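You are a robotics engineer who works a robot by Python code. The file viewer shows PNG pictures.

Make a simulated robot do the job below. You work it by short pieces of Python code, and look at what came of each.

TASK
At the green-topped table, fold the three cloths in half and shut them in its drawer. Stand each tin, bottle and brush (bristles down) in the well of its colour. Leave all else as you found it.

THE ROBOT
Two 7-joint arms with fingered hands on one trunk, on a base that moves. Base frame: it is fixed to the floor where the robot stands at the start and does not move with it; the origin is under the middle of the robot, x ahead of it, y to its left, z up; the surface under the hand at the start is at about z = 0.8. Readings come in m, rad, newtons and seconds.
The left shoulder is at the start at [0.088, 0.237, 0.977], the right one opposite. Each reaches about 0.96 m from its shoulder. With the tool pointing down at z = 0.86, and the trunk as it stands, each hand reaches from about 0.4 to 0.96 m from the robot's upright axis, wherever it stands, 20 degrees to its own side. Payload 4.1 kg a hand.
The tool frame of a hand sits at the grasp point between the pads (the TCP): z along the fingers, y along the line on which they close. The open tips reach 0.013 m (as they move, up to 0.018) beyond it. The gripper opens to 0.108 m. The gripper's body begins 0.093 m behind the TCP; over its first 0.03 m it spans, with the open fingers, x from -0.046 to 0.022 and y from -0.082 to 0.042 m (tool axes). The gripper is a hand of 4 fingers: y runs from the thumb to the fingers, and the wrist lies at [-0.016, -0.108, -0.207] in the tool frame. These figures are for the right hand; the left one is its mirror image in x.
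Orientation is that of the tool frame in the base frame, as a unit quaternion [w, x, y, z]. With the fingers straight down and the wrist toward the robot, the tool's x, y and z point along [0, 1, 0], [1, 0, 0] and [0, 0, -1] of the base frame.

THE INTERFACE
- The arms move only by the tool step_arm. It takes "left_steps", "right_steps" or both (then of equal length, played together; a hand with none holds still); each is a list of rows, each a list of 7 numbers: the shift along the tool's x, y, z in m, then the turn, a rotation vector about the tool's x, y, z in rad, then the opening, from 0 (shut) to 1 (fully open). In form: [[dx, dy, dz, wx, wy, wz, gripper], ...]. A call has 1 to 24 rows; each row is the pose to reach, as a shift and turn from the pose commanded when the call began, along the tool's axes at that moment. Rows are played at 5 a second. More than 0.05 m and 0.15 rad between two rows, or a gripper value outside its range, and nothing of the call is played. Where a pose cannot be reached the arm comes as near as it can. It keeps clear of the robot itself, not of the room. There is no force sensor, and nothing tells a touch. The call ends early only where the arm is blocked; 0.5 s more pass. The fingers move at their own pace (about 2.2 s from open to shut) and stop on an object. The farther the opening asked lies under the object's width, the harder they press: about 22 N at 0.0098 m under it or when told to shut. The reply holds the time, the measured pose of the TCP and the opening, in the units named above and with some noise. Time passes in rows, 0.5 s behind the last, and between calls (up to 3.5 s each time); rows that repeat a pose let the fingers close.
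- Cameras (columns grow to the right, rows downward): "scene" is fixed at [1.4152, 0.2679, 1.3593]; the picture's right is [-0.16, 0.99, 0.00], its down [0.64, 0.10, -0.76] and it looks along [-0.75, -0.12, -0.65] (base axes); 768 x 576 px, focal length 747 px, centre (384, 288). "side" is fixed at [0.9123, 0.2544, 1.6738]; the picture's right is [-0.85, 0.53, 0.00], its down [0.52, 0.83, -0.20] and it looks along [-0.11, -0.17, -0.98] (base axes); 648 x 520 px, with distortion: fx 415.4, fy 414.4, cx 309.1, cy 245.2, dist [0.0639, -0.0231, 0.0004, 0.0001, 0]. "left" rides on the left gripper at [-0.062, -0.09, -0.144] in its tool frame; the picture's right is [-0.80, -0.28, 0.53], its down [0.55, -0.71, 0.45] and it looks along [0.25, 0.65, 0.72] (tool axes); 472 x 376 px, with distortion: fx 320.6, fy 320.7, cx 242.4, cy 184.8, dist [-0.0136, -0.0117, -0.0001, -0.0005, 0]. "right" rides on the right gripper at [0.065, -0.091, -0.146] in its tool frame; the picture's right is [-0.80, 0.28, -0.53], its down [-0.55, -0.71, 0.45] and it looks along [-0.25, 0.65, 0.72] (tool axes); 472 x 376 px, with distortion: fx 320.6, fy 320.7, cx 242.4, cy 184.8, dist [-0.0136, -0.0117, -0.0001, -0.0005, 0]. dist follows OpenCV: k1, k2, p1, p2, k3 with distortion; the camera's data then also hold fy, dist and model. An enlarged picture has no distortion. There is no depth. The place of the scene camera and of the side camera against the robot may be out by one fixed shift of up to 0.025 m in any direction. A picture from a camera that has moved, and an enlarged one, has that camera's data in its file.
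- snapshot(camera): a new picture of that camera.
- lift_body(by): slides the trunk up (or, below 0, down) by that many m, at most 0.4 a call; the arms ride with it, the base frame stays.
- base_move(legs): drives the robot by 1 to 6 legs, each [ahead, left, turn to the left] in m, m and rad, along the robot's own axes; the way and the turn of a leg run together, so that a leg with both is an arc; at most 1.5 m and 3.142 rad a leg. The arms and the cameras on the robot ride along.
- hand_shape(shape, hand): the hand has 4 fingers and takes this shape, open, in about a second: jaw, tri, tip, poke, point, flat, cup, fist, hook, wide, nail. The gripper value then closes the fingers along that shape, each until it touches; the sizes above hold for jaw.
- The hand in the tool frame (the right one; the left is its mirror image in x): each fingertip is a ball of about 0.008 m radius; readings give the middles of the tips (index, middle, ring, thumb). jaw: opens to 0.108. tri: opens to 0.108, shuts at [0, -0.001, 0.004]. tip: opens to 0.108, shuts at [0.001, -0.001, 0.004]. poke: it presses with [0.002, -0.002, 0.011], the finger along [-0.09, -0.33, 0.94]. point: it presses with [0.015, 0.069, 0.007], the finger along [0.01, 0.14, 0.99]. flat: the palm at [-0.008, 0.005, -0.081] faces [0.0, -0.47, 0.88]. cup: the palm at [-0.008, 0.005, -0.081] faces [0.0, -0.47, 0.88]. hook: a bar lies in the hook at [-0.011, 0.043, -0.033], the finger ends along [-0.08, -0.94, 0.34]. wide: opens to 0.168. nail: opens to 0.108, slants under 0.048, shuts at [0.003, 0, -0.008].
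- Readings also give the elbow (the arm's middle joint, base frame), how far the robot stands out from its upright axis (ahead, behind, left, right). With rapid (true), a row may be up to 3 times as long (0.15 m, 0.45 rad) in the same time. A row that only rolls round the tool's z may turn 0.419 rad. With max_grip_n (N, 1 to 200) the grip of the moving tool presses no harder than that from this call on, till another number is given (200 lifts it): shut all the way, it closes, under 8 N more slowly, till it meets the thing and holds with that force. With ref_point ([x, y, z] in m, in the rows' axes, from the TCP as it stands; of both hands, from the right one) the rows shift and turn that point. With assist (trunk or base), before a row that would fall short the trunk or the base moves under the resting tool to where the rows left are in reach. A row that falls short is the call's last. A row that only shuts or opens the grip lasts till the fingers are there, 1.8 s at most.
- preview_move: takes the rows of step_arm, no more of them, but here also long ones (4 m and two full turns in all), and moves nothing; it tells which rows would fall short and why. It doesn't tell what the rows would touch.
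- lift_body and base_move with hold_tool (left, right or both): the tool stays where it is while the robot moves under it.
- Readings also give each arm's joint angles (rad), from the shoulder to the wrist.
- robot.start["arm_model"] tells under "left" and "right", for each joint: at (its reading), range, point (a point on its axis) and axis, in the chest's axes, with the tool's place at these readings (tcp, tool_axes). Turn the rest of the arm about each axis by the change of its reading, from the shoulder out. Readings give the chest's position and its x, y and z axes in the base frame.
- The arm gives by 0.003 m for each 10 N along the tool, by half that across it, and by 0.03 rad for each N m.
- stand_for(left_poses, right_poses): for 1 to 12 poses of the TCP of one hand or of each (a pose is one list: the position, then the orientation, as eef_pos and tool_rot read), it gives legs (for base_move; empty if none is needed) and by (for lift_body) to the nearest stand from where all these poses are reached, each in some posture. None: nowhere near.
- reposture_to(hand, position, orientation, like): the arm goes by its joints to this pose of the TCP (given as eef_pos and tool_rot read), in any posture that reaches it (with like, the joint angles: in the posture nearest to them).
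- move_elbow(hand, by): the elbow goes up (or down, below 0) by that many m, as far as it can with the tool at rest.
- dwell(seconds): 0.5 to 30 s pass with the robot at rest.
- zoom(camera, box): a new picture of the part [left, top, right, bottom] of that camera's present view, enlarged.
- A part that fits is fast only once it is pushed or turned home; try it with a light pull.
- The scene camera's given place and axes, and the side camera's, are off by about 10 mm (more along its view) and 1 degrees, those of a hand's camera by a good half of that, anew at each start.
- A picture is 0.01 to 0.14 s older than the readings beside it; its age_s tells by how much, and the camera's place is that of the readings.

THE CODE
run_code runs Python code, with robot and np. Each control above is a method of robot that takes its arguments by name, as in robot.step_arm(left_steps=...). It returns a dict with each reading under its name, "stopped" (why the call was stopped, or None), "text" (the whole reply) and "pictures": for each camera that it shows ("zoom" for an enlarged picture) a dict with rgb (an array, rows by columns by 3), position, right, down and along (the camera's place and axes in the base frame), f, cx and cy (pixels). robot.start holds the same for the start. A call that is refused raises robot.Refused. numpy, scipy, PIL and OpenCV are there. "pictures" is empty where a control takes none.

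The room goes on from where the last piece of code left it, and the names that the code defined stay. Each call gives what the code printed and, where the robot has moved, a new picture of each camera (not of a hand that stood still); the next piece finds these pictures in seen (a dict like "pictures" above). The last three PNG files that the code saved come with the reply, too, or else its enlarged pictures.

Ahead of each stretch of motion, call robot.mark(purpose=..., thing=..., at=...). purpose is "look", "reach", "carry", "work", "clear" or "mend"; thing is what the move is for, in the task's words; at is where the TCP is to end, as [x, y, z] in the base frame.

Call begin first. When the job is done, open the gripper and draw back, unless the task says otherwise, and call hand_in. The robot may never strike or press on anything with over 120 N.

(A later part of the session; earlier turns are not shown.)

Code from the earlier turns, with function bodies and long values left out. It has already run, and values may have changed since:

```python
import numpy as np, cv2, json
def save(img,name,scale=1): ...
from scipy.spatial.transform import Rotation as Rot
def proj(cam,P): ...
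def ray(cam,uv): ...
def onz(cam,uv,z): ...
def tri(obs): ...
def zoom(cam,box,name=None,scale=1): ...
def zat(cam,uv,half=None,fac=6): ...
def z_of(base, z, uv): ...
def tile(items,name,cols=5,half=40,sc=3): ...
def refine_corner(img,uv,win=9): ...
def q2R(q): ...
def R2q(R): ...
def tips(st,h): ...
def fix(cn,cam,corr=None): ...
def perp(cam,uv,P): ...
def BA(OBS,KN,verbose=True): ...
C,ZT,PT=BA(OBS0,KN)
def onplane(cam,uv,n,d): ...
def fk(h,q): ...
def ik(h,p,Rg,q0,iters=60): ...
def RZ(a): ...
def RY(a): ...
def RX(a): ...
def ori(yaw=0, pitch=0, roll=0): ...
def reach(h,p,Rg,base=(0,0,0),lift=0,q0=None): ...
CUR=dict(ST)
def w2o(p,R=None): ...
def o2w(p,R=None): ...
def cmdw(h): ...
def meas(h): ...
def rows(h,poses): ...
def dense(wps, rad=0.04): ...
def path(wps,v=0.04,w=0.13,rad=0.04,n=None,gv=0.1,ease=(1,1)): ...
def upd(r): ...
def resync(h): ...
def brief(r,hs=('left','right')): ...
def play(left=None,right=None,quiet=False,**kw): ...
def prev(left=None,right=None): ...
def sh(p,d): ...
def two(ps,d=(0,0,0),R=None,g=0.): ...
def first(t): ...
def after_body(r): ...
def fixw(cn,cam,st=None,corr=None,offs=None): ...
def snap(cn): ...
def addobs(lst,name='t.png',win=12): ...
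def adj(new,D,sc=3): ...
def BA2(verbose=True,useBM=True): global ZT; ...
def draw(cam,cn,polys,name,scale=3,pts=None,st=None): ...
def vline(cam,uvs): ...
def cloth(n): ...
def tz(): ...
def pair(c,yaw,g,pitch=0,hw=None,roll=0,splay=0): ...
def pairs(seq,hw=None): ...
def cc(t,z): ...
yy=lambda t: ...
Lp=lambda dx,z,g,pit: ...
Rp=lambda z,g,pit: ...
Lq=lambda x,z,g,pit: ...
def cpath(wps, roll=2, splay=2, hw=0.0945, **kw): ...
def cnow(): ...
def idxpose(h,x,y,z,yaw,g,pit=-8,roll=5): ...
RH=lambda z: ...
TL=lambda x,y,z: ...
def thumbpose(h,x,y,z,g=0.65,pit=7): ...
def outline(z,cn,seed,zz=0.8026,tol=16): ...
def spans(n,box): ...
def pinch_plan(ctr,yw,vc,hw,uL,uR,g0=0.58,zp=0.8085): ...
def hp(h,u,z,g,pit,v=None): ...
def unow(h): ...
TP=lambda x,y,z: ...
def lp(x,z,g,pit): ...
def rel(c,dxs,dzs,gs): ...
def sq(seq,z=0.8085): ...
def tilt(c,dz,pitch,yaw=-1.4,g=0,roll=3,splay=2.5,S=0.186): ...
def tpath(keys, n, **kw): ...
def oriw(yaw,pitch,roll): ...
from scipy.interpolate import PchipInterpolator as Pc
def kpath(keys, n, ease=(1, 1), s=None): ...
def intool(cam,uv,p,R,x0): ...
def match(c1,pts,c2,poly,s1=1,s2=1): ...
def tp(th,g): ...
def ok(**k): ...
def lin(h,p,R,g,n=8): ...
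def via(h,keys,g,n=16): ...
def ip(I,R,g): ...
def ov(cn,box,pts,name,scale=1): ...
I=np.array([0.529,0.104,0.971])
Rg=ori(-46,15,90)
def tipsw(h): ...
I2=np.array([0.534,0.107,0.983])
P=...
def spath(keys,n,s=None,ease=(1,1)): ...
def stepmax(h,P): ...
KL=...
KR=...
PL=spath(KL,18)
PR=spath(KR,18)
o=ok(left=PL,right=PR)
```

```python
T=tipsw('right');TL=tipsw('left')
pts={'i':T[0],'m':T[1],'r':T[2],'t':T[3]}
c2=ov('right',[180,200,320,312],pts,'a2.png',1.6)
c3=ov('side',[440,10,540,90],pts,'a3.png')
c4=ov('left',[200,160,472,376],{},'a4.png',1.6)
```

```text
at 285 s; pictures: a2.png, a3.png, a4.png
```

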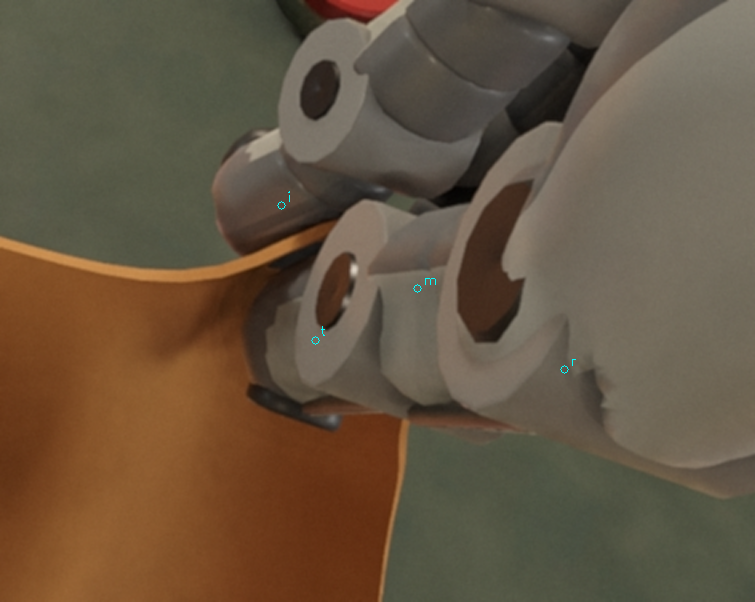

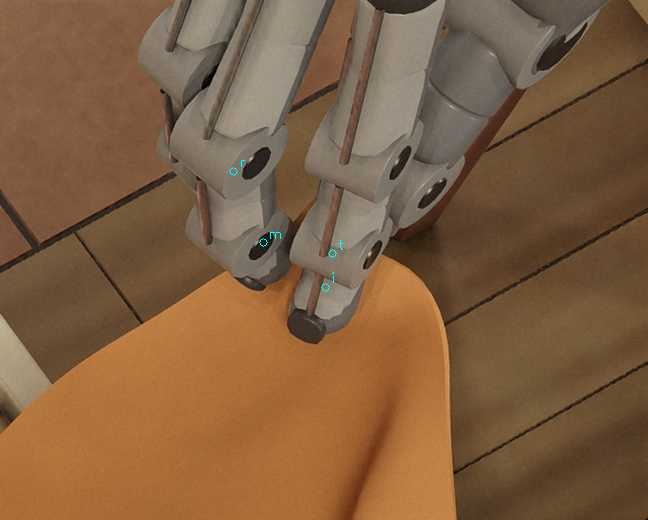

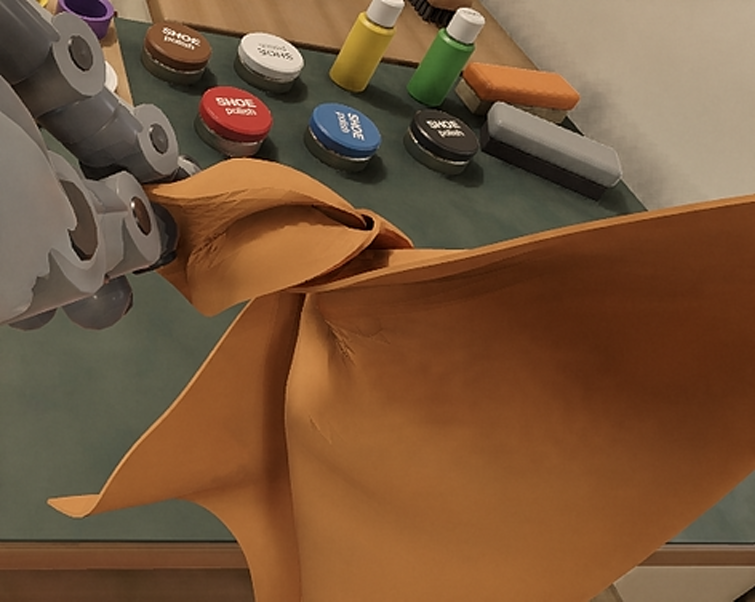

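```python
KL=[cmdw('left'),((0.508,0.168,1.04),ori(8,7,-56),0.25),((0.505,0.19,1.025),ori(0,4,-68),0.45),((0.50,0.235,0.975),ori(-10,0,-83),0.5)]
KR=[cmdw('right'),((0.478,0.038,1.132),ori(-4,9,7),0),((0.482,0.04,1.135),ori(-2,7,0),0),((0.485,0.04,1.14),ori(0,5,-10),0)]
PL=spath(KL,14,s=[0,1.2,2.2,3.6]);PR=spath(KR,14,s=[0,1.2,2.2,3.6])
print(stepmax('left',PL),stepmax('right',PR))
o=ok(left=PL,right=PR);print(o)
if o=='OK':
    robot.mark(purpose='mend',thing='orange cloth',at=[0.50,0.235,0.975])
    r=play(left=PL,right=PR)
    print(CUR['left_fingertips'],CUR['right_fingertips'])
```

```text
(np.float64(0.015), 0.09) (np.float64(0.002), 0.04)
OK
t 289.0 stopped None base [-0.096, 0.1903, 0.004] chest z 1.1379
  left [0.499  0.2364 0.9749] err [-0.001   0.0014 -0.0001] rot err [-0.003 -0.004 -0.002] w 0.0522 elbow [0.198, 0.715, 0.987] q [0.681, 0.991, -1.031, 1.95, 0.005, 0.08, 2.559]
  right [0.4843 0.0407 1.1406] err [-0.0007  0.0007  0.0006] rot err [ 0.003  0.001 -0.004] w 0.0 elbow [0.301, -0.258, 1.271] q [1.642, 1.056, -0.944, 1.939, -1.925, 1.78, -2.049]
[[-0.0094, 0.0338, 0.0039], [0.0103, 0.0347, 0.0037], [0.0276, 0.0352, -0.0004], [0.0034, -0.035, 0.0022]] [[0.0107, 0.002, 0.0034], [-0.0099, 0.0021, 0.0053], [-0.0269, 0.0011, -0.0002], [0.001, -0.009, 0.0052]]
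at 289 s; pictures: scene, right, left, side
```

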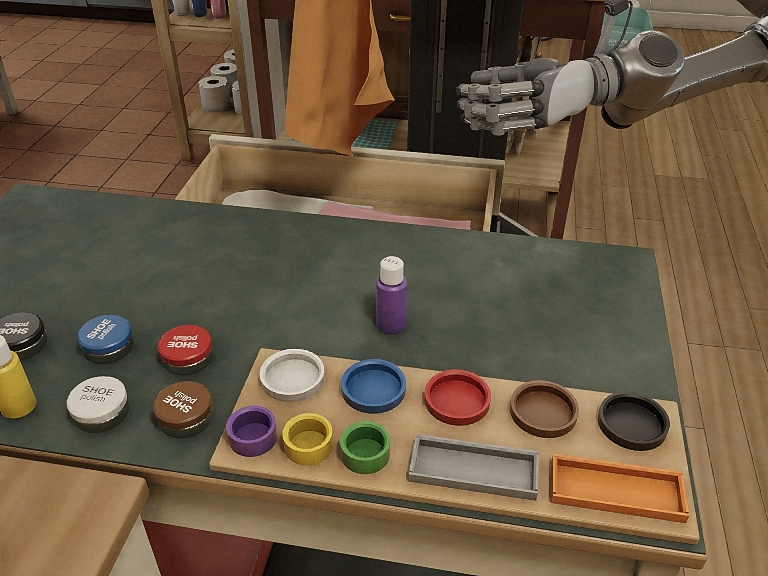

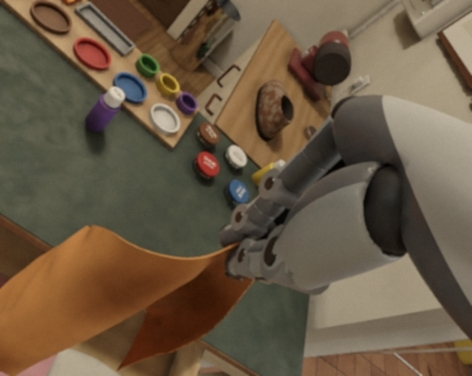

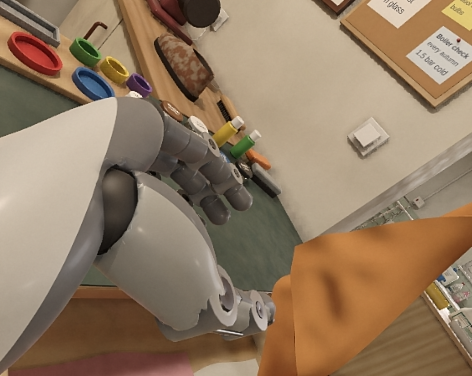

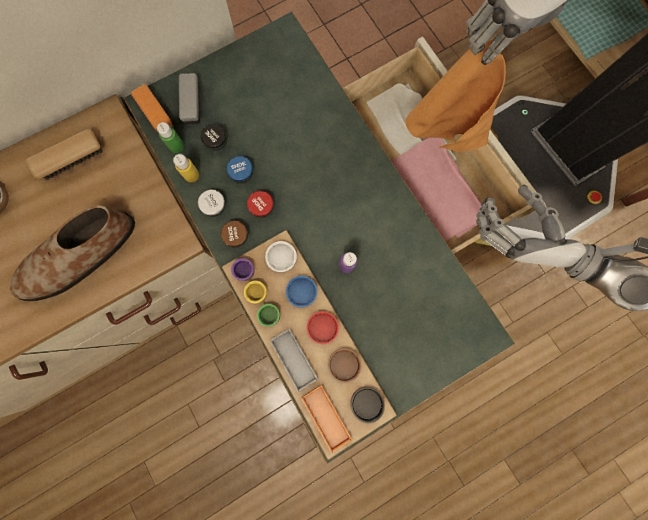

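```python
c1=ov('scene',[250,10,470,175],{},'a1.png')
c2=ov('left',[200,160,472,376],{},'a2.png',1.6)
c3=ov('side',[385,40,535,160],{},'a3.png')
```

```text
at 292 s; pictures: a1.png, a2.png, a3.png
```

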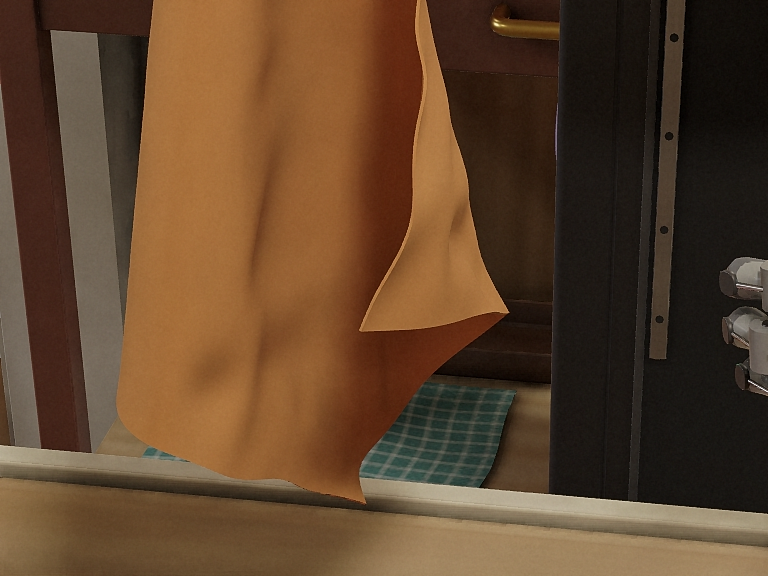

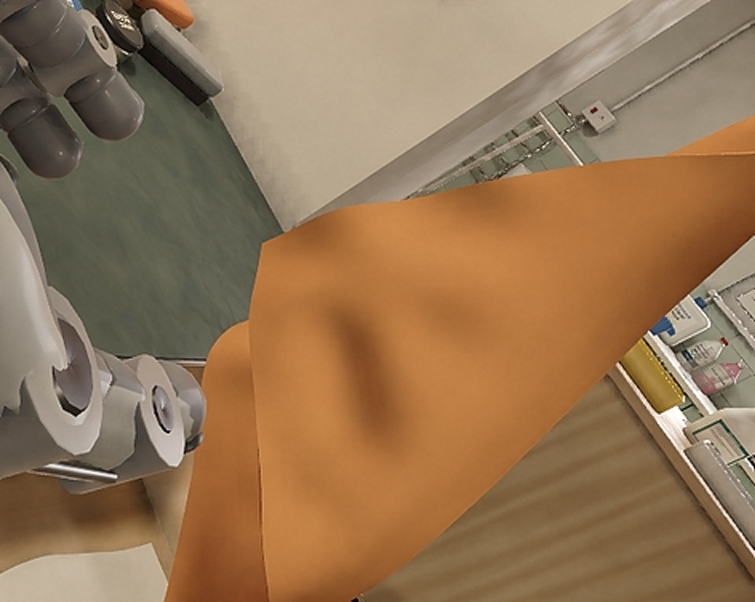

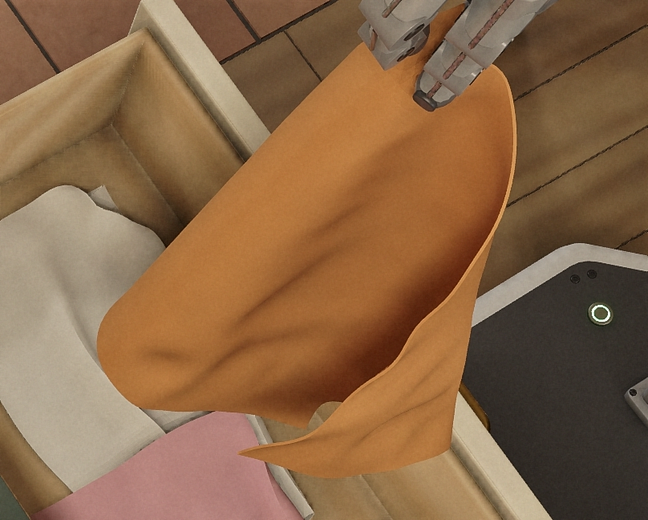

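```python
print('nl',tri([(c1,(360,331)),(c2,(262/1.6,243/1.6)),(c3,(239,453))]))
print('nl',tri([(c1,(360,331)),(c3,(239,453))]))
print('foldpt',tri([(c1,(508,314)),(c3,(450,451))]))
print('up edge')
match(c1,[(372,300),(390,268),(408,232),(413,180),(418,120),(422,70),(416,20)],c3,[(239,453),(275,446),(312,432),(345,400),(395,362),(415,328),(445,300),(490,240),(512,180),(514,110)])
print('low edge')
match(c1,[(385,331),(410,330),(440,326),(470,318),(495,312)],c3,[(239,453),(275,463),(320,477),(370,475),(410,464),(450,451)])
print('bottom',tri([(c1,(365,503)),(c3,(310,428))]))
```

```text
nl (array([0.5279, 0.0863, 0.951 ]), [0.0005017202986234881, 0.00013003011403102713, 0.00042295287980053276])
nl (array([0.528 , 0.0863, 0.9512]), [0.00045364440830286646, 0.0004536444083028286])
foldpt (array([0.4268, 0.1281, 0.9147]), [0.0009285591480698479, 0.0009285591480697995])
up edge
(372, 300) [0.3516 0.0561 0.8818] 0.0001
(390, 268) [0.5271 0.0974 0.9764] 0.0
(408, 232) [0.5068 0.1006 0.9818] 0.0
(413, 180) [0.5345 0.1077 1.0132] 0.0
(418, 120) [0.4828 0.1006 1.0149] 0.0
(422, 70) [0.4951 0.1044 1.038 ] 0.0
(416, 20) [0.4818 0.1001 1.0511] 0.0
low edge
(385, 331) [0.5197 0.0937 0.9479] 0.0001
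(410, 330) [0.5108 0.1016 0.9448] 0.0001
(440, 326) [0.5011 0.1115 0.9426] 0.0002
(470, 318) [0.4832 0.1203 0.9383] 0.0001
(495, 312) [0.4572 0.1262 0.9294] 0.0
bottom (array([0.4199, 0.0651, 0.8188]), [0.0008409297642193757, 0.0008409297642194079])
at 292 s; pictures: none, as the robot has not moved
```

```python
p0,R0,_=cmdw('right')
for th in (45,60,75,90,105):
    for p in ((0.485,0.04,1.14),(0.52,0.04,1.14),(0.50,0.07,1.14)):
        P=lin('right',p,RZ(np.radians(th))@R0,0,14)
        print(th,p,ok(right=P))
for yw in (-30,-45,-60,-75):
    P=lin('left',(0.48,0.10,0.96),ori(yw,0,-95),0.35,14)
    print('L',yw,ok(left=P))
print(CUR["right joints allow a turn about the tool's z of"],CUR["left joints allow a turn about the tool's z of"])
```

```text
45 (0.485, 0.04, 1.14) OK
45 (0.52, 0.04, 1.14) OK
45 (0.5, 0.07, 1.14) OK
60 (0.485, 0.04, 1.14) right hand would fall short: row 12, 13, 14 (row 12: joint 7 at its end (1 is at the shoulder); short by 0.0 m and 0.052 rad; another posture of the a
60 (0.52, 0.04, 1.14) right hand would fall short: row 12, 13, 14 (row 12: joint 7 at its end (1 is at the shoulder); short by 0.004 m and 0.105 rad; another posture of the
60 (0.5, 0.07, 1.14) right hand would fall short: row 13, 14 (row 13: joint 7 at its end (1 is at the shoulder); short by 0.004 m and 0.105 rad; another posture of the arm
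75 (0.485, 0.04, 1.14) right hand would fall short: row 10, 11, 12, 13, 14 (row 10: joint 7 at its end (1 is at the shoulder); short by 0.0 m and 0.087 rad; another posture 
75 (0.52, 0.04, 1.14) right hand would fall short: row 10, 11, 12, 13, 14 (row 10: joint 7 at its end (1 is at the shoulder); short by 0.003 m and 0.122 rad; another postur
75 (0.5, 0.07, 1.14) right hand would fall short: row 10, 11, 12, 13, 14 (row 10: joint 7 at its end (1 is at the shoulder); short by 0.002 m and 0.07 rad; another posture
90 (0.485, 0.04, 1.14) right hand would fall short: row 8, 9, 10, 11, 12, 13, 14 (row 8: joint 7 at its end (1 is at the shoulder); short by 0.0 m and 0.052 rad; another pos
90 (0.52, 0.04, 1.14) right hand would fall short: row 8, 9, 10, 11, 12, 13, 14 (row 8: joint 7 at its end (1 is at the shoulder); short by 0.002 m and 0.087 rad; another p
90 (0.5, 0.07, 1.14) right hand would fall short: row 9, 10, 11, 12, 13, 14 (row 9: joint 7 at its end (1 is at the shoulder); short by 0.003 m and 0.157 rad; another post
105 (0.485, 0.04, 1.14) right hand would fall short: row 7, 8, 9, 10, 11, 12, 13, 14 (row 7: joint 7 at its end (1 is at the shoulder); short by 0.002 m and 0.07 rad; another
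105 (0.52, 0.04, 1.14) right hand would fall short: row 7, 8, 9, 10, 11, 12, 13, 14 (row 7: joint 7 at its end (1 is at the shoulder); short by 0.002 m and 0.105 rad; anothe
105 (0.5, 0.07, 1.14) right hand would fall short: row 7, 8, 9, 10, 11, 12, 13, 14 (row 7: joint 7 at its end (1 is at the shoulder); short by 0.001 m and 0.052 rad; anothe
L -30 OK
L -45 OK
L -60 OK
L -75 OK
[5.411, -0.698] [6.283, -1.047]
at 292 s; pictures: scene, side
```

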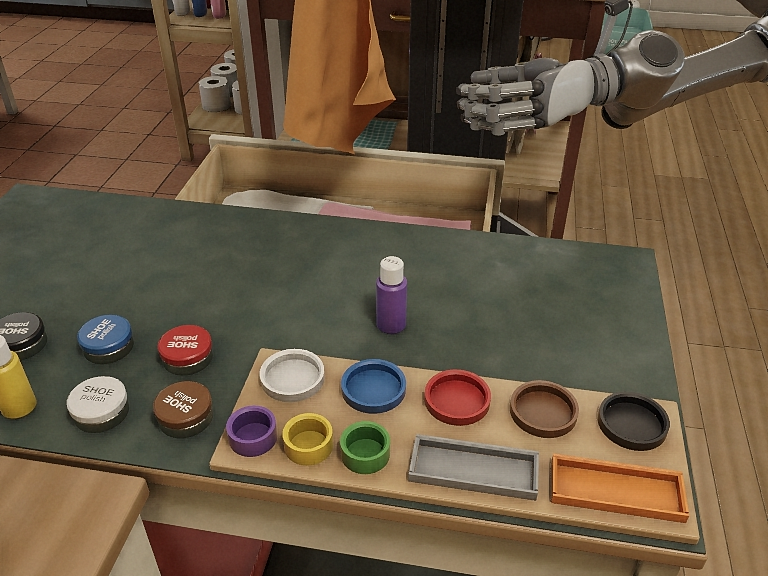

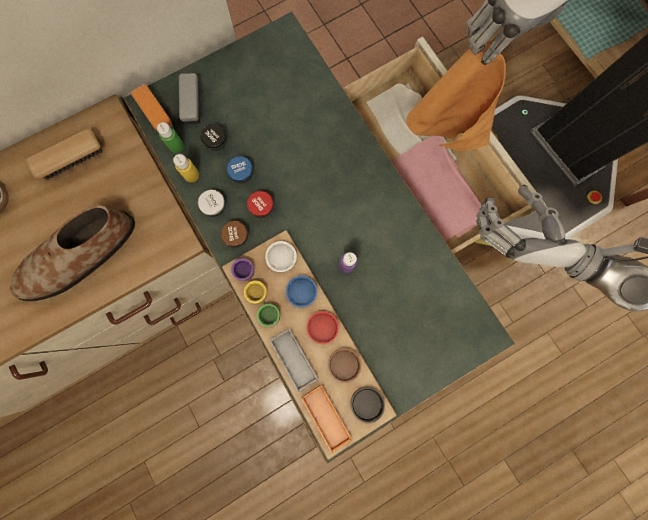

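```python
KR=[cmdw('right'),((0.485,0.04,1.14),RZ(np.radians(50))@R0,0)]
KL=[cmdw('left'),((0.535,0.21,0.965),ori(-38,0,-89),0.47),((0.54,0.15,0.958),ori(-66,0,-95),0.42)]
PR=spath(KR,14);PL=spath(KL,14)
o=ok(left=PL,right=PR);print(o,stepmax('left',PL))
if o=='OK':
    robot.mark(purpose='mend',thing='orange cloth',at=[0.54,0.15,0.958])
    r=play(left=PL,right=PR)
    print(CUR['right_fingertips'])
```

```text
OK (np.float64(0.011), 0.081)
t 296.2 stopped None base [-0.096, 0.1903, 0.004] chest z 1.1386
  left [0.5428 0.1493 0.9569] err [ 0.0028 -0.0007 -0.0011] rot err [-0.002  0.001 -0.   ] w 0.0458 elbow [0.357, 0.4, 1.017] q [1.29, 0.183, -2.166, 0.305, 0.716, 1.824, 2.663]
  right [0.4812 0.0385 1.1395] err [-0.0038 -0.0015 -0.0005] rot err [ 0.013 -0.001 -0.029] w 0.0 elbow [0.266, -0.32, 1.196] q [1.311, 1.169, -0.651, 1.888, -1.618, 1.342, -2.998]
[[0.0107, 0.002, 0.0034], [-0.0099, 0.0021, 0.0053], [-0.0269, 0.0011, -0.0002], [0.001, -0.009, 0.0052]]
at 296 s; pictures: scene, right, left, side
```

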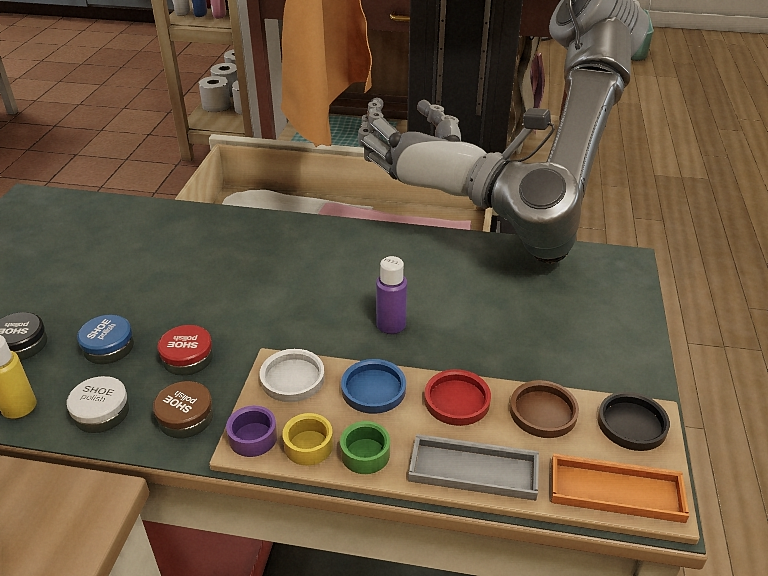

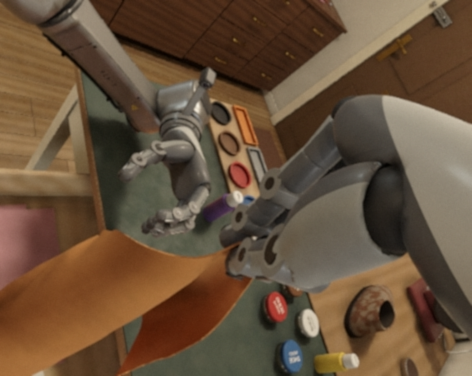

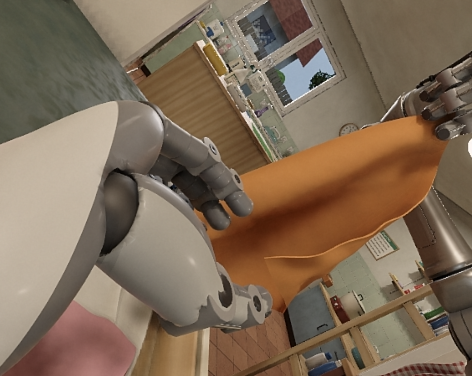

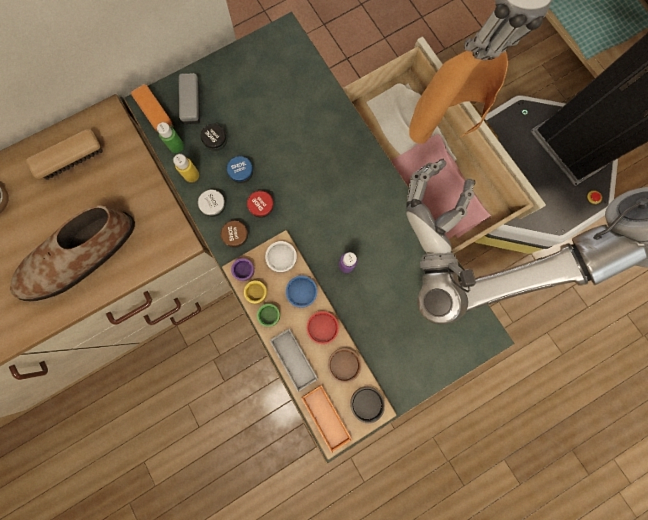

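```python
c1=ov('scene',[270,10,450,145],{},'a1.png')
c2=ov('left',[190,160,410,336],{},'a2.png',1.6)
c3=ov('side',[400,50,525,150],{},'a3.png')
```

```text
at 301 s; pictures: a1.png, a2.png, a3.png
```

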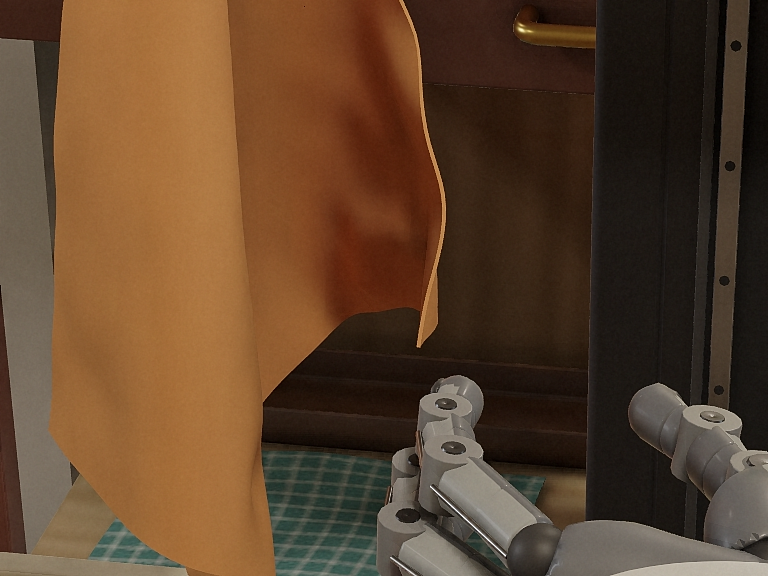

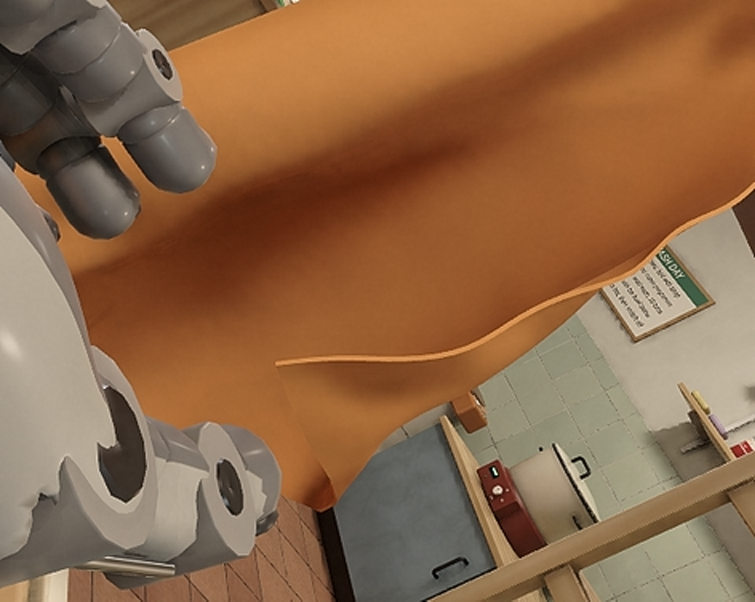

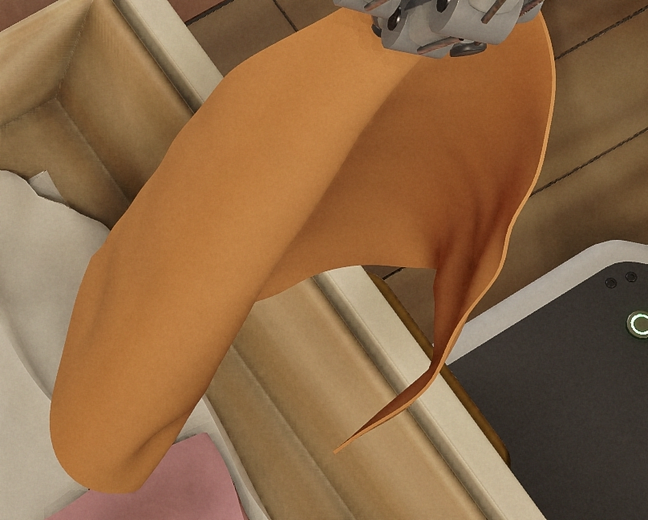

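```python
print('nl',tri([(c1,(419,347)),(c2,(276/1.6,363/1.6)),(c3,(336,451))]))
print('up edge')
match(c2,[(320,360),(380,358),(440,356),(480,341),(520,318),(570,294),(630,275)],c3,[(336,451),(358,435),(415,398),(438,370),(462,323),(500,272),(510,232),(540,175)],1.6,1)
print('low edge')
match(c2,[(286,390),(295,420),(312,455),(330,485)],c3,[(336,451),(356,433),(400,393),(430,368),(435,320),(437,270)],1.6,1)
print(tri([(c1,(437,326)),(c2,(312/1.6,455/1.6))]))
T=tipsw('left');print(T);print(meas('left'))
```

```text
nl (array([0.477 , 0.0973, 0.9477]), [0.0005201453910733569, 0.0002547218337076202, 0.00040554317937184357])
up edge
(320, 360) [0.4726 0.0988 0.9574] 0.0001
(380, 358) [0.4666 0.101  0.9703] 0.0
(440, 356) [0.4601 0.1024 0.983 ] 0.0001
(480, 341) [0.4579 0.1016 0.993 ] 0.0001
(520, 318) [0.4569 0.0998 1.004 ] 0.0
(570, 294) [0.4532 0.096  1.0172] 0.0002
(630, 275) [0.4472 0.0933 1.0321] 0.0
low edge
(286, 390) [0.4657 0.0952 0.9448] 0.0001
(295, 420) [0.4532 0.0926 0.941 ] 0.0001
(312, 455) [0.4362 0.0892 0.9377] 0.0
(330, 485) [0.4129 0.0794 0.9332] 0.0
(array([0.444 , 0.0969, 0.9404]), [9.499877466345997e-05, 9.499877466370693e-05])
[[0.553  0.1204 0.9651]
 [0.5506 0.1195 0.9472]
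 [0.5536 0.1191 0.9297]
 [0.5277 0.1764 0.9541]]
(array([0.5428, 0.1493, 0.9569]), array([[-0.0803,  0.4065, -0.9101],
       [-0.037 , -0.9136, -0.4048],
       [-0.9961,  0.0012,  0.0884]]))
at 301 s; pictures: none, as the robot has not moved
```

```python
Rl=ori(-72,0,-96);G=np.array([0.4555,0.0975,0.9592])
KL=[cmdw('left'),((0.502,0.110,0.957),ori(-70,0,-95),0.40),(G,Rl,0.36)]
PL=spath(KL,9,s=[0,1.1,2])+[(G,Rl,g) for g in (0.27,0.18,0.1,0.03,0,0)]
o=ok(left=PL);print(o,stepmax('left',PL))
if o=='OK':
    robot.mark(purpose='mend',thing='orange cloth',at=[float(x) for x in G])
    r=play(left=PL,max_grip_n=8)
    print(CUR['left_fingertips'],CUR['right_fingertips'])
    c1=ov('scene',[290,20,450,140],{},'a1.png')
    c2=ov('left',[170,180,350,324],{},'a2.png',1.6)
    c3=ov('side',[420,80,520,160],{},'a3.png')
```

```text
OK (np.float64(0.015), 0.018)
t 308.8 stopped None base [-0.096, 0.1903, 0.004] chest z 1.1379
  left [0.4541 0.099  0.96  ] err [-0.0014  0.0015  0.0008] rot err [-0.004 -0.005 -0.   ] w 0.001 elbow [0.376, 0.458, 1.089] q [1.417, 0.391, -2.032, 1.045, 0.545, 1.461, 2.45]
[[-0.0076, 0.0076, 0.0054], [0.0105, 0.0057, 0.0031], [0.0272, 0.0027, 0.0008], [-0.0009, -0.0069, 0.0027]] [[0.0107, 0.002, 0.0034], [-0.0099, 0.0021, 0.0053], [-0.0269, 0.0011, -0.0002], [0.001, -0.009, 0.0052]]
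at 310 s; pictures: scene, left, side, a1.png, a2.png, a3.png
```

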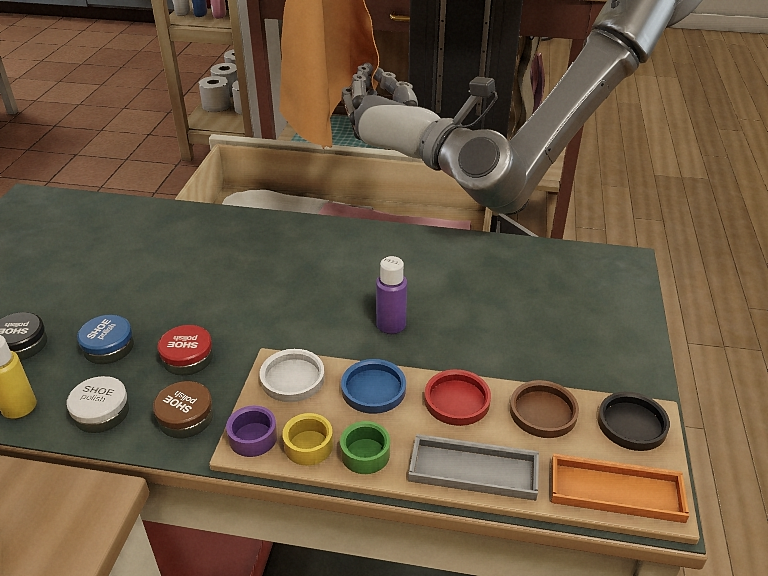

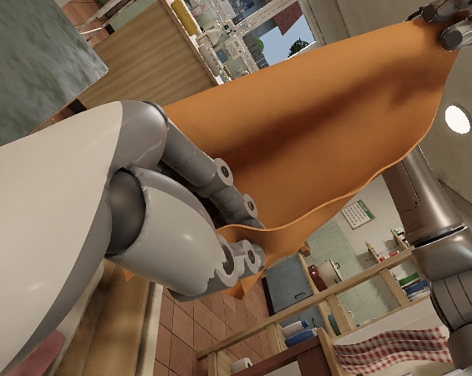

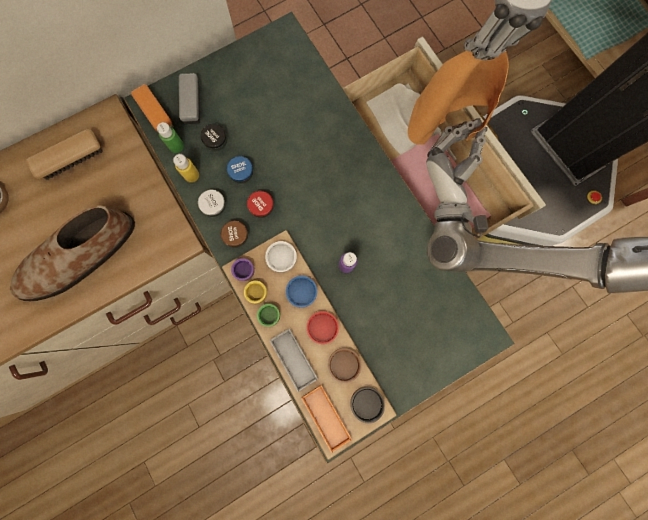

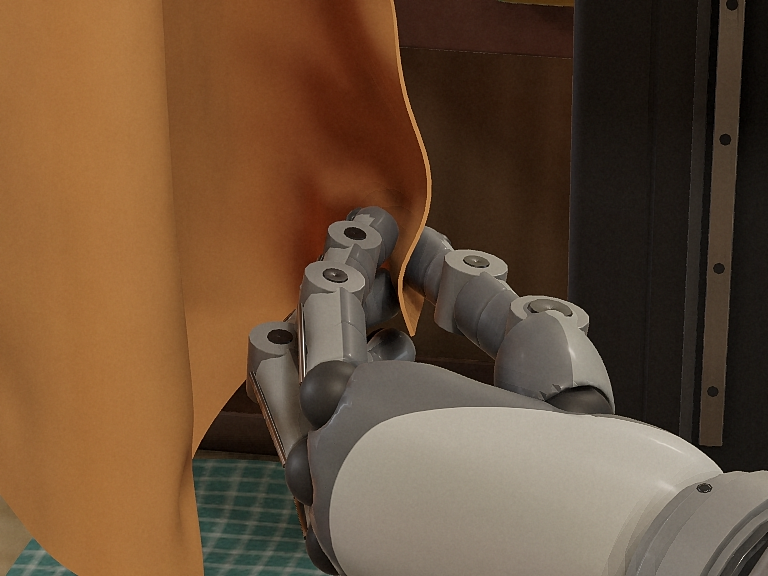

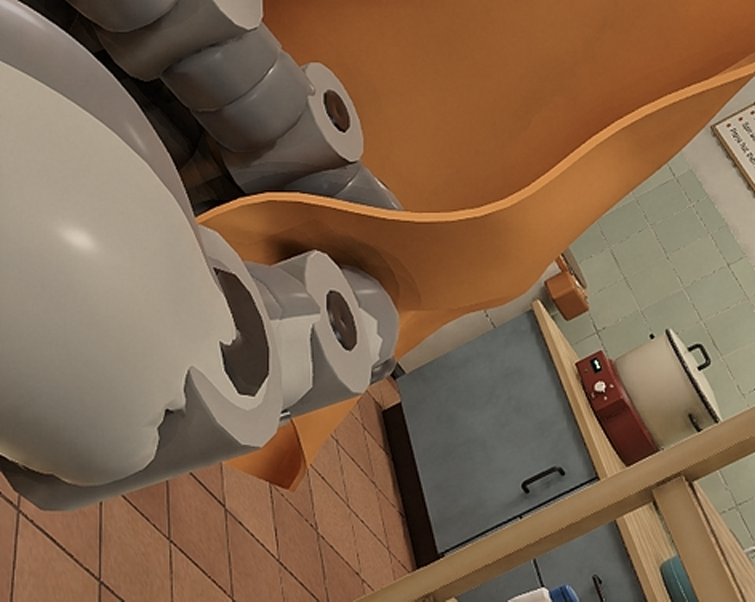

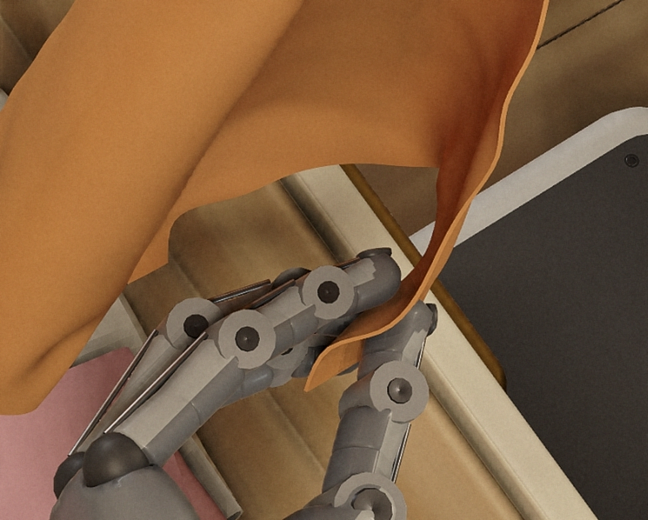

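```python
KL=[cmdw('left'),((0.47,0.14,0.985),ori(-38,0,-68),0),((0.44,0.150,1.02),ori(-1.4,0,-28),0)]
KR=[cmdw('right'),((0.465,0.0,1.10),ori(25,3,6),0),((0.435,-0.052,1.02),ori(-1.4,0,26),0)]
PL=spath(KL,18);PR=spath(KR,18)
print([float(round(np.linalg.norm(a[0]-b[0]),3)) for a,b in zip(PL,PR)],stepmax('left',PL),stepmax('right',PR))
o=ok(left=PL,right=PR);print(o)
if o=='OK':
    robot.mark(purpose='work',thing='orange cloth',at=[0.44,0.15,1.02])
    r=play(left=PL,right=PR)
    print(CUR['left_fingertips'],CUR['right_fingertips'])
```

```text
[0.191, 0.189, 0.187, 0.186, 0.184, 0.183, 0.182, 0.182, 0.181, 0.181, 0.181, 0.182, 0.183, 0.186, 0.19, 0.195, 0.199, 0.202] (np.float64(0.008), 0.126) (np.float64(0.014), 0.073)
OK
t 318.3 stopped None base [-0.096, 0.1903, 0.004] chest z 1.1361
  left [0.4386 0.1517 1.0207] err [-0.0014  0.0017  0.0007] rot err [-0.004 -0.005 -0.007] w 0.0 elbow [0.317, 0.601, 1.285] q [1.789, 0.935, -1.705, 2.407, 0.726, -1.0, 2.354]
  right [ 0.4335 -0.0521  1.0194] err [-0.0015 -0.0001 -0.0006] rot err [ 0.004  0.001 -0.004] w 0.0 elbow [0.113, -0.41, 1.173] q [0.761, 1.557, -0.541, 2.129, -1.669, 0.949, -2.1]
[[-0.0085, 0.0081, 0.0047], [0.0105, 0.0057, 0.0031], [0.0273, 0.0019, -0.0004], [-0.0024, -0.0059, 0.0022]] [[0.0089, 0.0026, 0.0034], [-0.0097, 0.0004, 0.0051], [-0.0269, 0.0011, -0.0002], [0.0012, -0.0089, 0.0042]]
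at 318 s; pictures: scene, right, left, side
```

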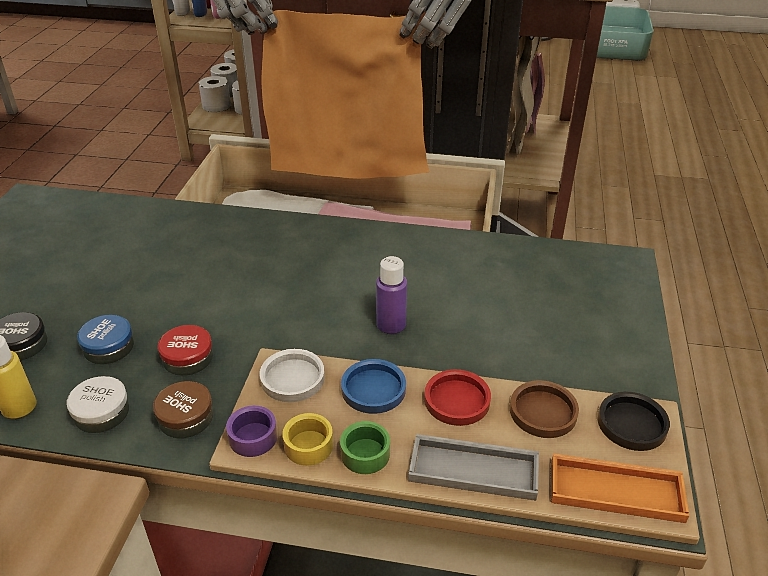

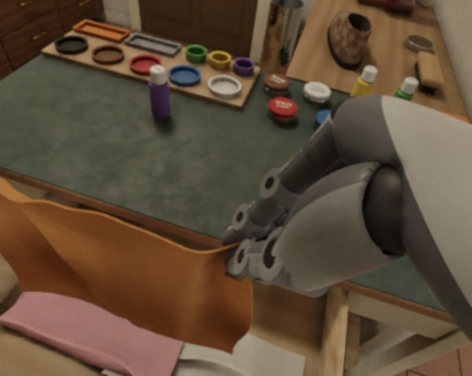

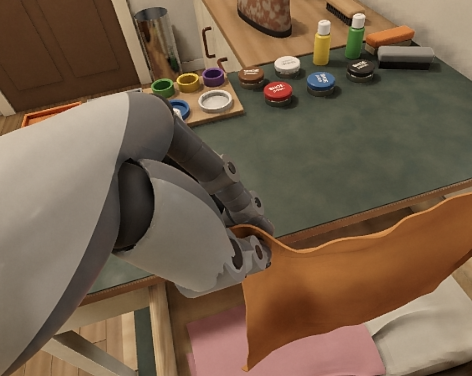

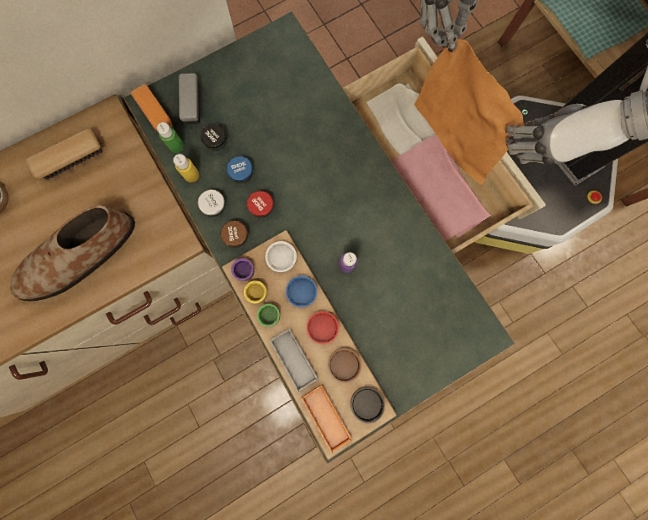

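```python
c1=ov('scene',[215,0,475,195],{},'a1.png')
c3=ov('side',[375,25,575,185],{},'a3.png')
c2=ov('right',[180,200,320,312],{},'a2.png',1.2)
```

```text
at 323 s; pictures: a1.png, a3.png, a2.png
```

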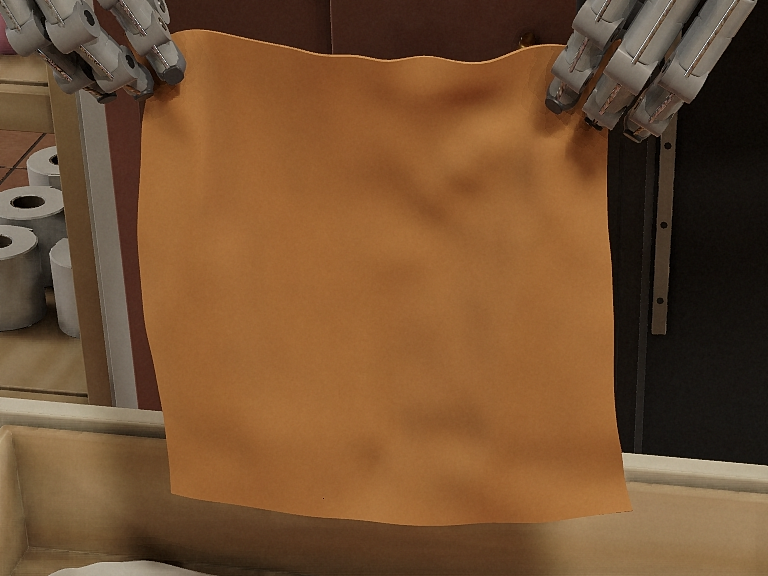

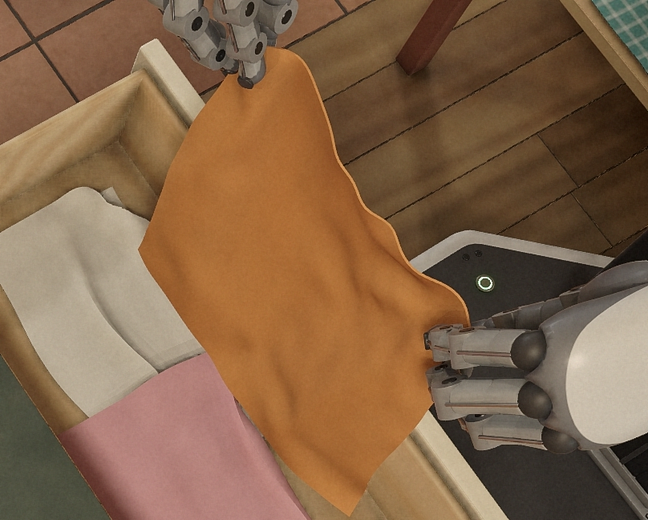

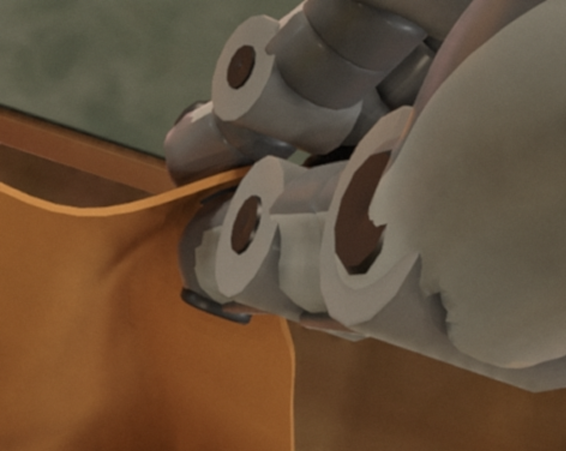

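```python
print('BR',tri([(c1,(171,493)),(c3,(138,250))]))
print('BL',tri([(c1,(633,511)),(c3,(349,516))]))
print('hem');match(c1,[(230,503),(310,514),(420,526),(520,523),(580,517)],c3,[(138,250),(170,303),(205,352),(235,398),(265,438),(295,470),(349,516)])
print('top');match(c1,[(190,30),(250,39),(330,55),(390,60),(430,57),(490,62),(540,46)],c3,[(272,46),(300,55),(322,100),(340,160),(362,205),(390,225),(410,265),(455,288),(468,320)])
print(tipsw('left'),tipsw('right'))
print({k:np.round(v,3) for k,v in PT.items()})
```

```text
BR (array([ 0.4277, -0.0646,  0.7895]), [3.1453027993332436e-05, 3.145302799323209e-05])
BL (array([0.4248, 0.1796, 0.7992]), [0.0002978722606638374, 0.0002978722606638916])
hem
(230, 503) [ 0.4298 -0.0323  0.7876] 0.0002
(310, 514) [0.4303 0.0104 0.7852] 0.0008
(420, 526) [0.4326 0.0703 0.7848] 0.0007
(520, 523) [0.4336 0.1228 0.792 ] 0.0004
(580, 517) [0.4292 0.1535 0.7958] 0.0007
top
(190, 30) [ 0.42   -0.0347  1.0304] 0.0002
(250, 39) [ 0.4196 -0.0069  1.0277] 0.0003
(330, 55) [0.4344 0.0343 1.0276] 0.0004
(390, 60) [0.4399 0.063  1.0288] 0.0003
(430, 57) [0.4368 0.0808 1.0301] 0.0004
(490, 62) [0.438  0.1079 1.0298] 0.0001
(540, 46) [0.4356 0.1302 1.0373] 0.0002
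[[0.4464 0.1417 1.0206]
 [0.4446 0.1593 1.013 ]
 [0.4413 0.1759 1.0081]
 [0.4326 0.1487 1.0198]] [[ 0.4363 -0.0427  1.0202]
 [ 0.4337 -0.0585  1.0105]
 [ 0.4339 -0.0763  1.0076]
 [ 0.4246 -0.0489  1.0161]]
{'or_fl': array([0.832, 0.455, 0.803]), 'or_fr': array([0.829, 0.206, 0.802]), 'or_nl': array([0.581, 0.461, 0.802]), 'or_nr': array([0.577, 0.212, 0.803]), 'pk_fl': array([0.83 , 0.15 , 0.802]), 'pk_fr': array([ 0.816, -0.099,  0.802]), 'pk_nl': array([0.579, 0.168, 0.802]), 'pk_nr': array([ 0.564, -0.082,  0.803]), 'tab_fl': array([1.023, 0.482, 0.8  ]), 'tab_nl': array([0.574, 0.492, 0.8  ]), 'wh_fl': array([ 0.819, -0.145,  0.802]), 'wh_fr': array([ 0.814, -0.394,  0.803]), 'wh_nl': array([ 0.567, -0.137,  0.803]), 'wh_nr': array([ 0.561, -0.386,  0.803])}
at 323 s; pictures: none, as the robot has not moved
```

```python
def two(keys):
    KL=[cmdw('left')];KR=[cmdw('right')]
    for x,z,pt,rl,g,dy in keys:
        KL.append(((x+0.003,0.152+dy,z-0.005),oriw(-1.4,pt,-rl),g));KR.append(((x-0.002,-0.054-dy,z+0.003),oriw(-1.4,pt,rl),g))
    return KL,KR
KL,KR=two([(0.415,0.975,0,26,0,0),(0.413,0.934,0,25,0,0),(0.435,0.910,0,25,0,0),(0.472,0.876,0,24,0,0),(0.503,0.848,3,24,0,0)])
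s=[0,3,6,8.5,11.5,14.5]
PL=spath(KL,20,s=s);PR=spath(KR,20,s=s)
o=ok(left=PL,right=PR);print(o,stepmax('left',PL))
if o=='OK':
    robot.mark(purpose='work',thing='orange cloth',at=[0.506,0.152,0.843])
    r=play(left=PL,right=PR)
    c3=ov('side',[365,55,525,183],{},'a3.png')
```

```text
OK (np.float64(0.015), 0.016)
t 330.9 stopped None base [-0.096, 0.1903, 0.004] chest z 1.139
  left [0.5054 0.1539 0.8435] err [-0.0006  0.0019  0.0005] rot err [ 0.002 -0.004 -0.003] w 0.0 elbow [0.356, 0.57, 1.156] q [1.475, 0.733, -1.869, 2.077, 0.312, -0.951, 2.367]
  right [ 0.4994 -0.0535  0.8509] err [-0.0016  0.0005 -0.0001] rot err [ 0.005  0.001 -0.001] w 0.0 elbow [0.152, -0.388, 1.067] q [0.616, 1.279, -0.71, 1.934, -2.068, 0.77, -2.145]
at 331 s; pictures: scene, right, left, side, a3.png
```

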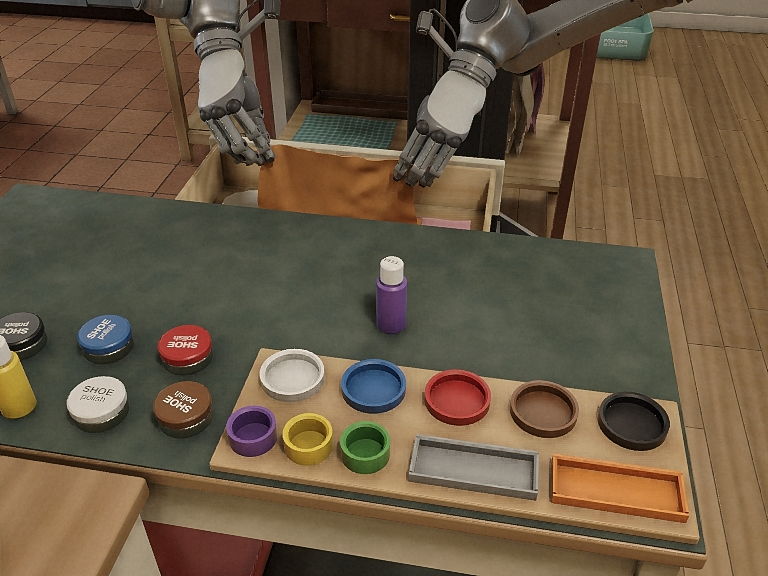

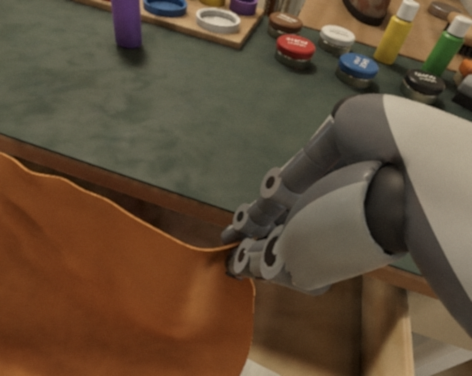

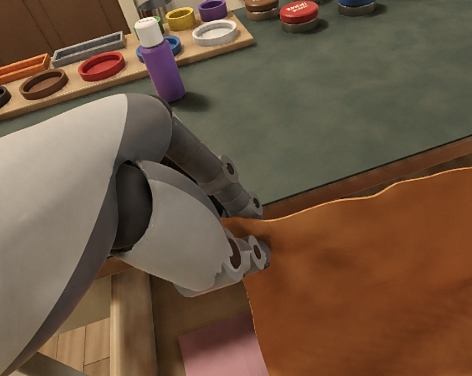

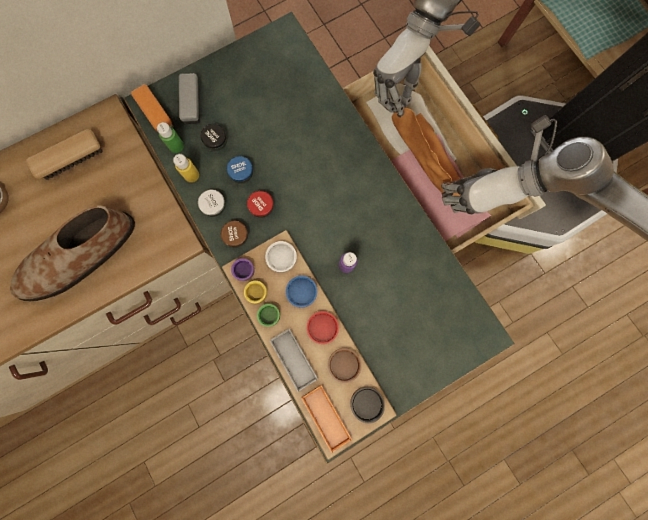

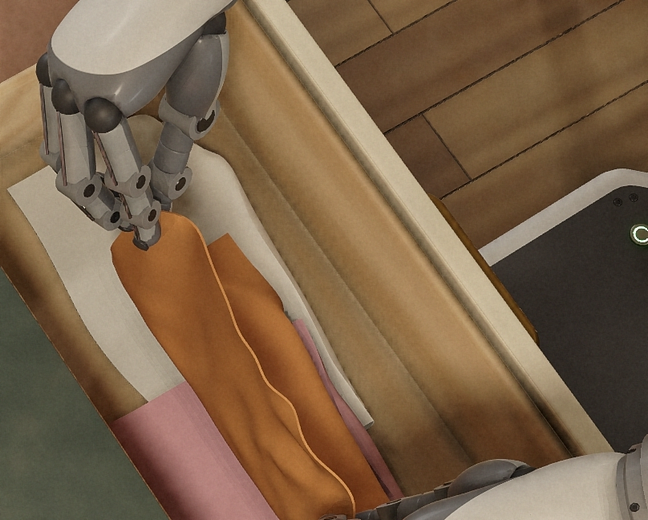

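```python
for uv,z in [((227,233),0.70),((255,267),0.70),((282,297),0.703),((300,335),0.71),((320,375),0.71),((355,440),0.71),((388,498),0.71),((112,250),0.72),((190,385),0.72),((275,515),0.72)]:
    print(uv,onz(c3,uv,z))
print(CUR['left_fingertips'],CUR['right_fingertips'])
```

```text
(227, 233) [[ 0.3857 -0.0672  0.7   ]]
(255, 267) [[ 0.3842 -0.0386  0.7   ]]
(282, 297) [[ 0.3832 -0.0121  0.703 ]]
(300, 335) [[0.3923 0.0165 0.71  ]]
(320, 375) [[0.3972 0.0446 0.71  ]]
(355, 440) [[0.4039 0.0906 0.71  ]]
(388, 498) [[0.4089 0.1316 0.71  ]]
(112, 250) [[ 0.4633 -0.0892  0.72  ]]
(190, 385) [[0.4733 0.0101 0.72  ]]
(275, 515) [[0.4777 0.1057 0.72  ]]
[[-0.0085, 0.0081, 0.0047], [0.0097, 0.0057, 0.0039], [0.027, 0.001, -0.0005], [-0.0023, -0.0063, 0.0034]] [[0.0092, 0.0032, 0.0057], [-0.0097, 0.0004, 0.0051], [-0.0269, 0.0011, -0.0002], [0.0006, -0.009, 0.0043]]
at 331 s; pictures: none, as the robot has not moved
```

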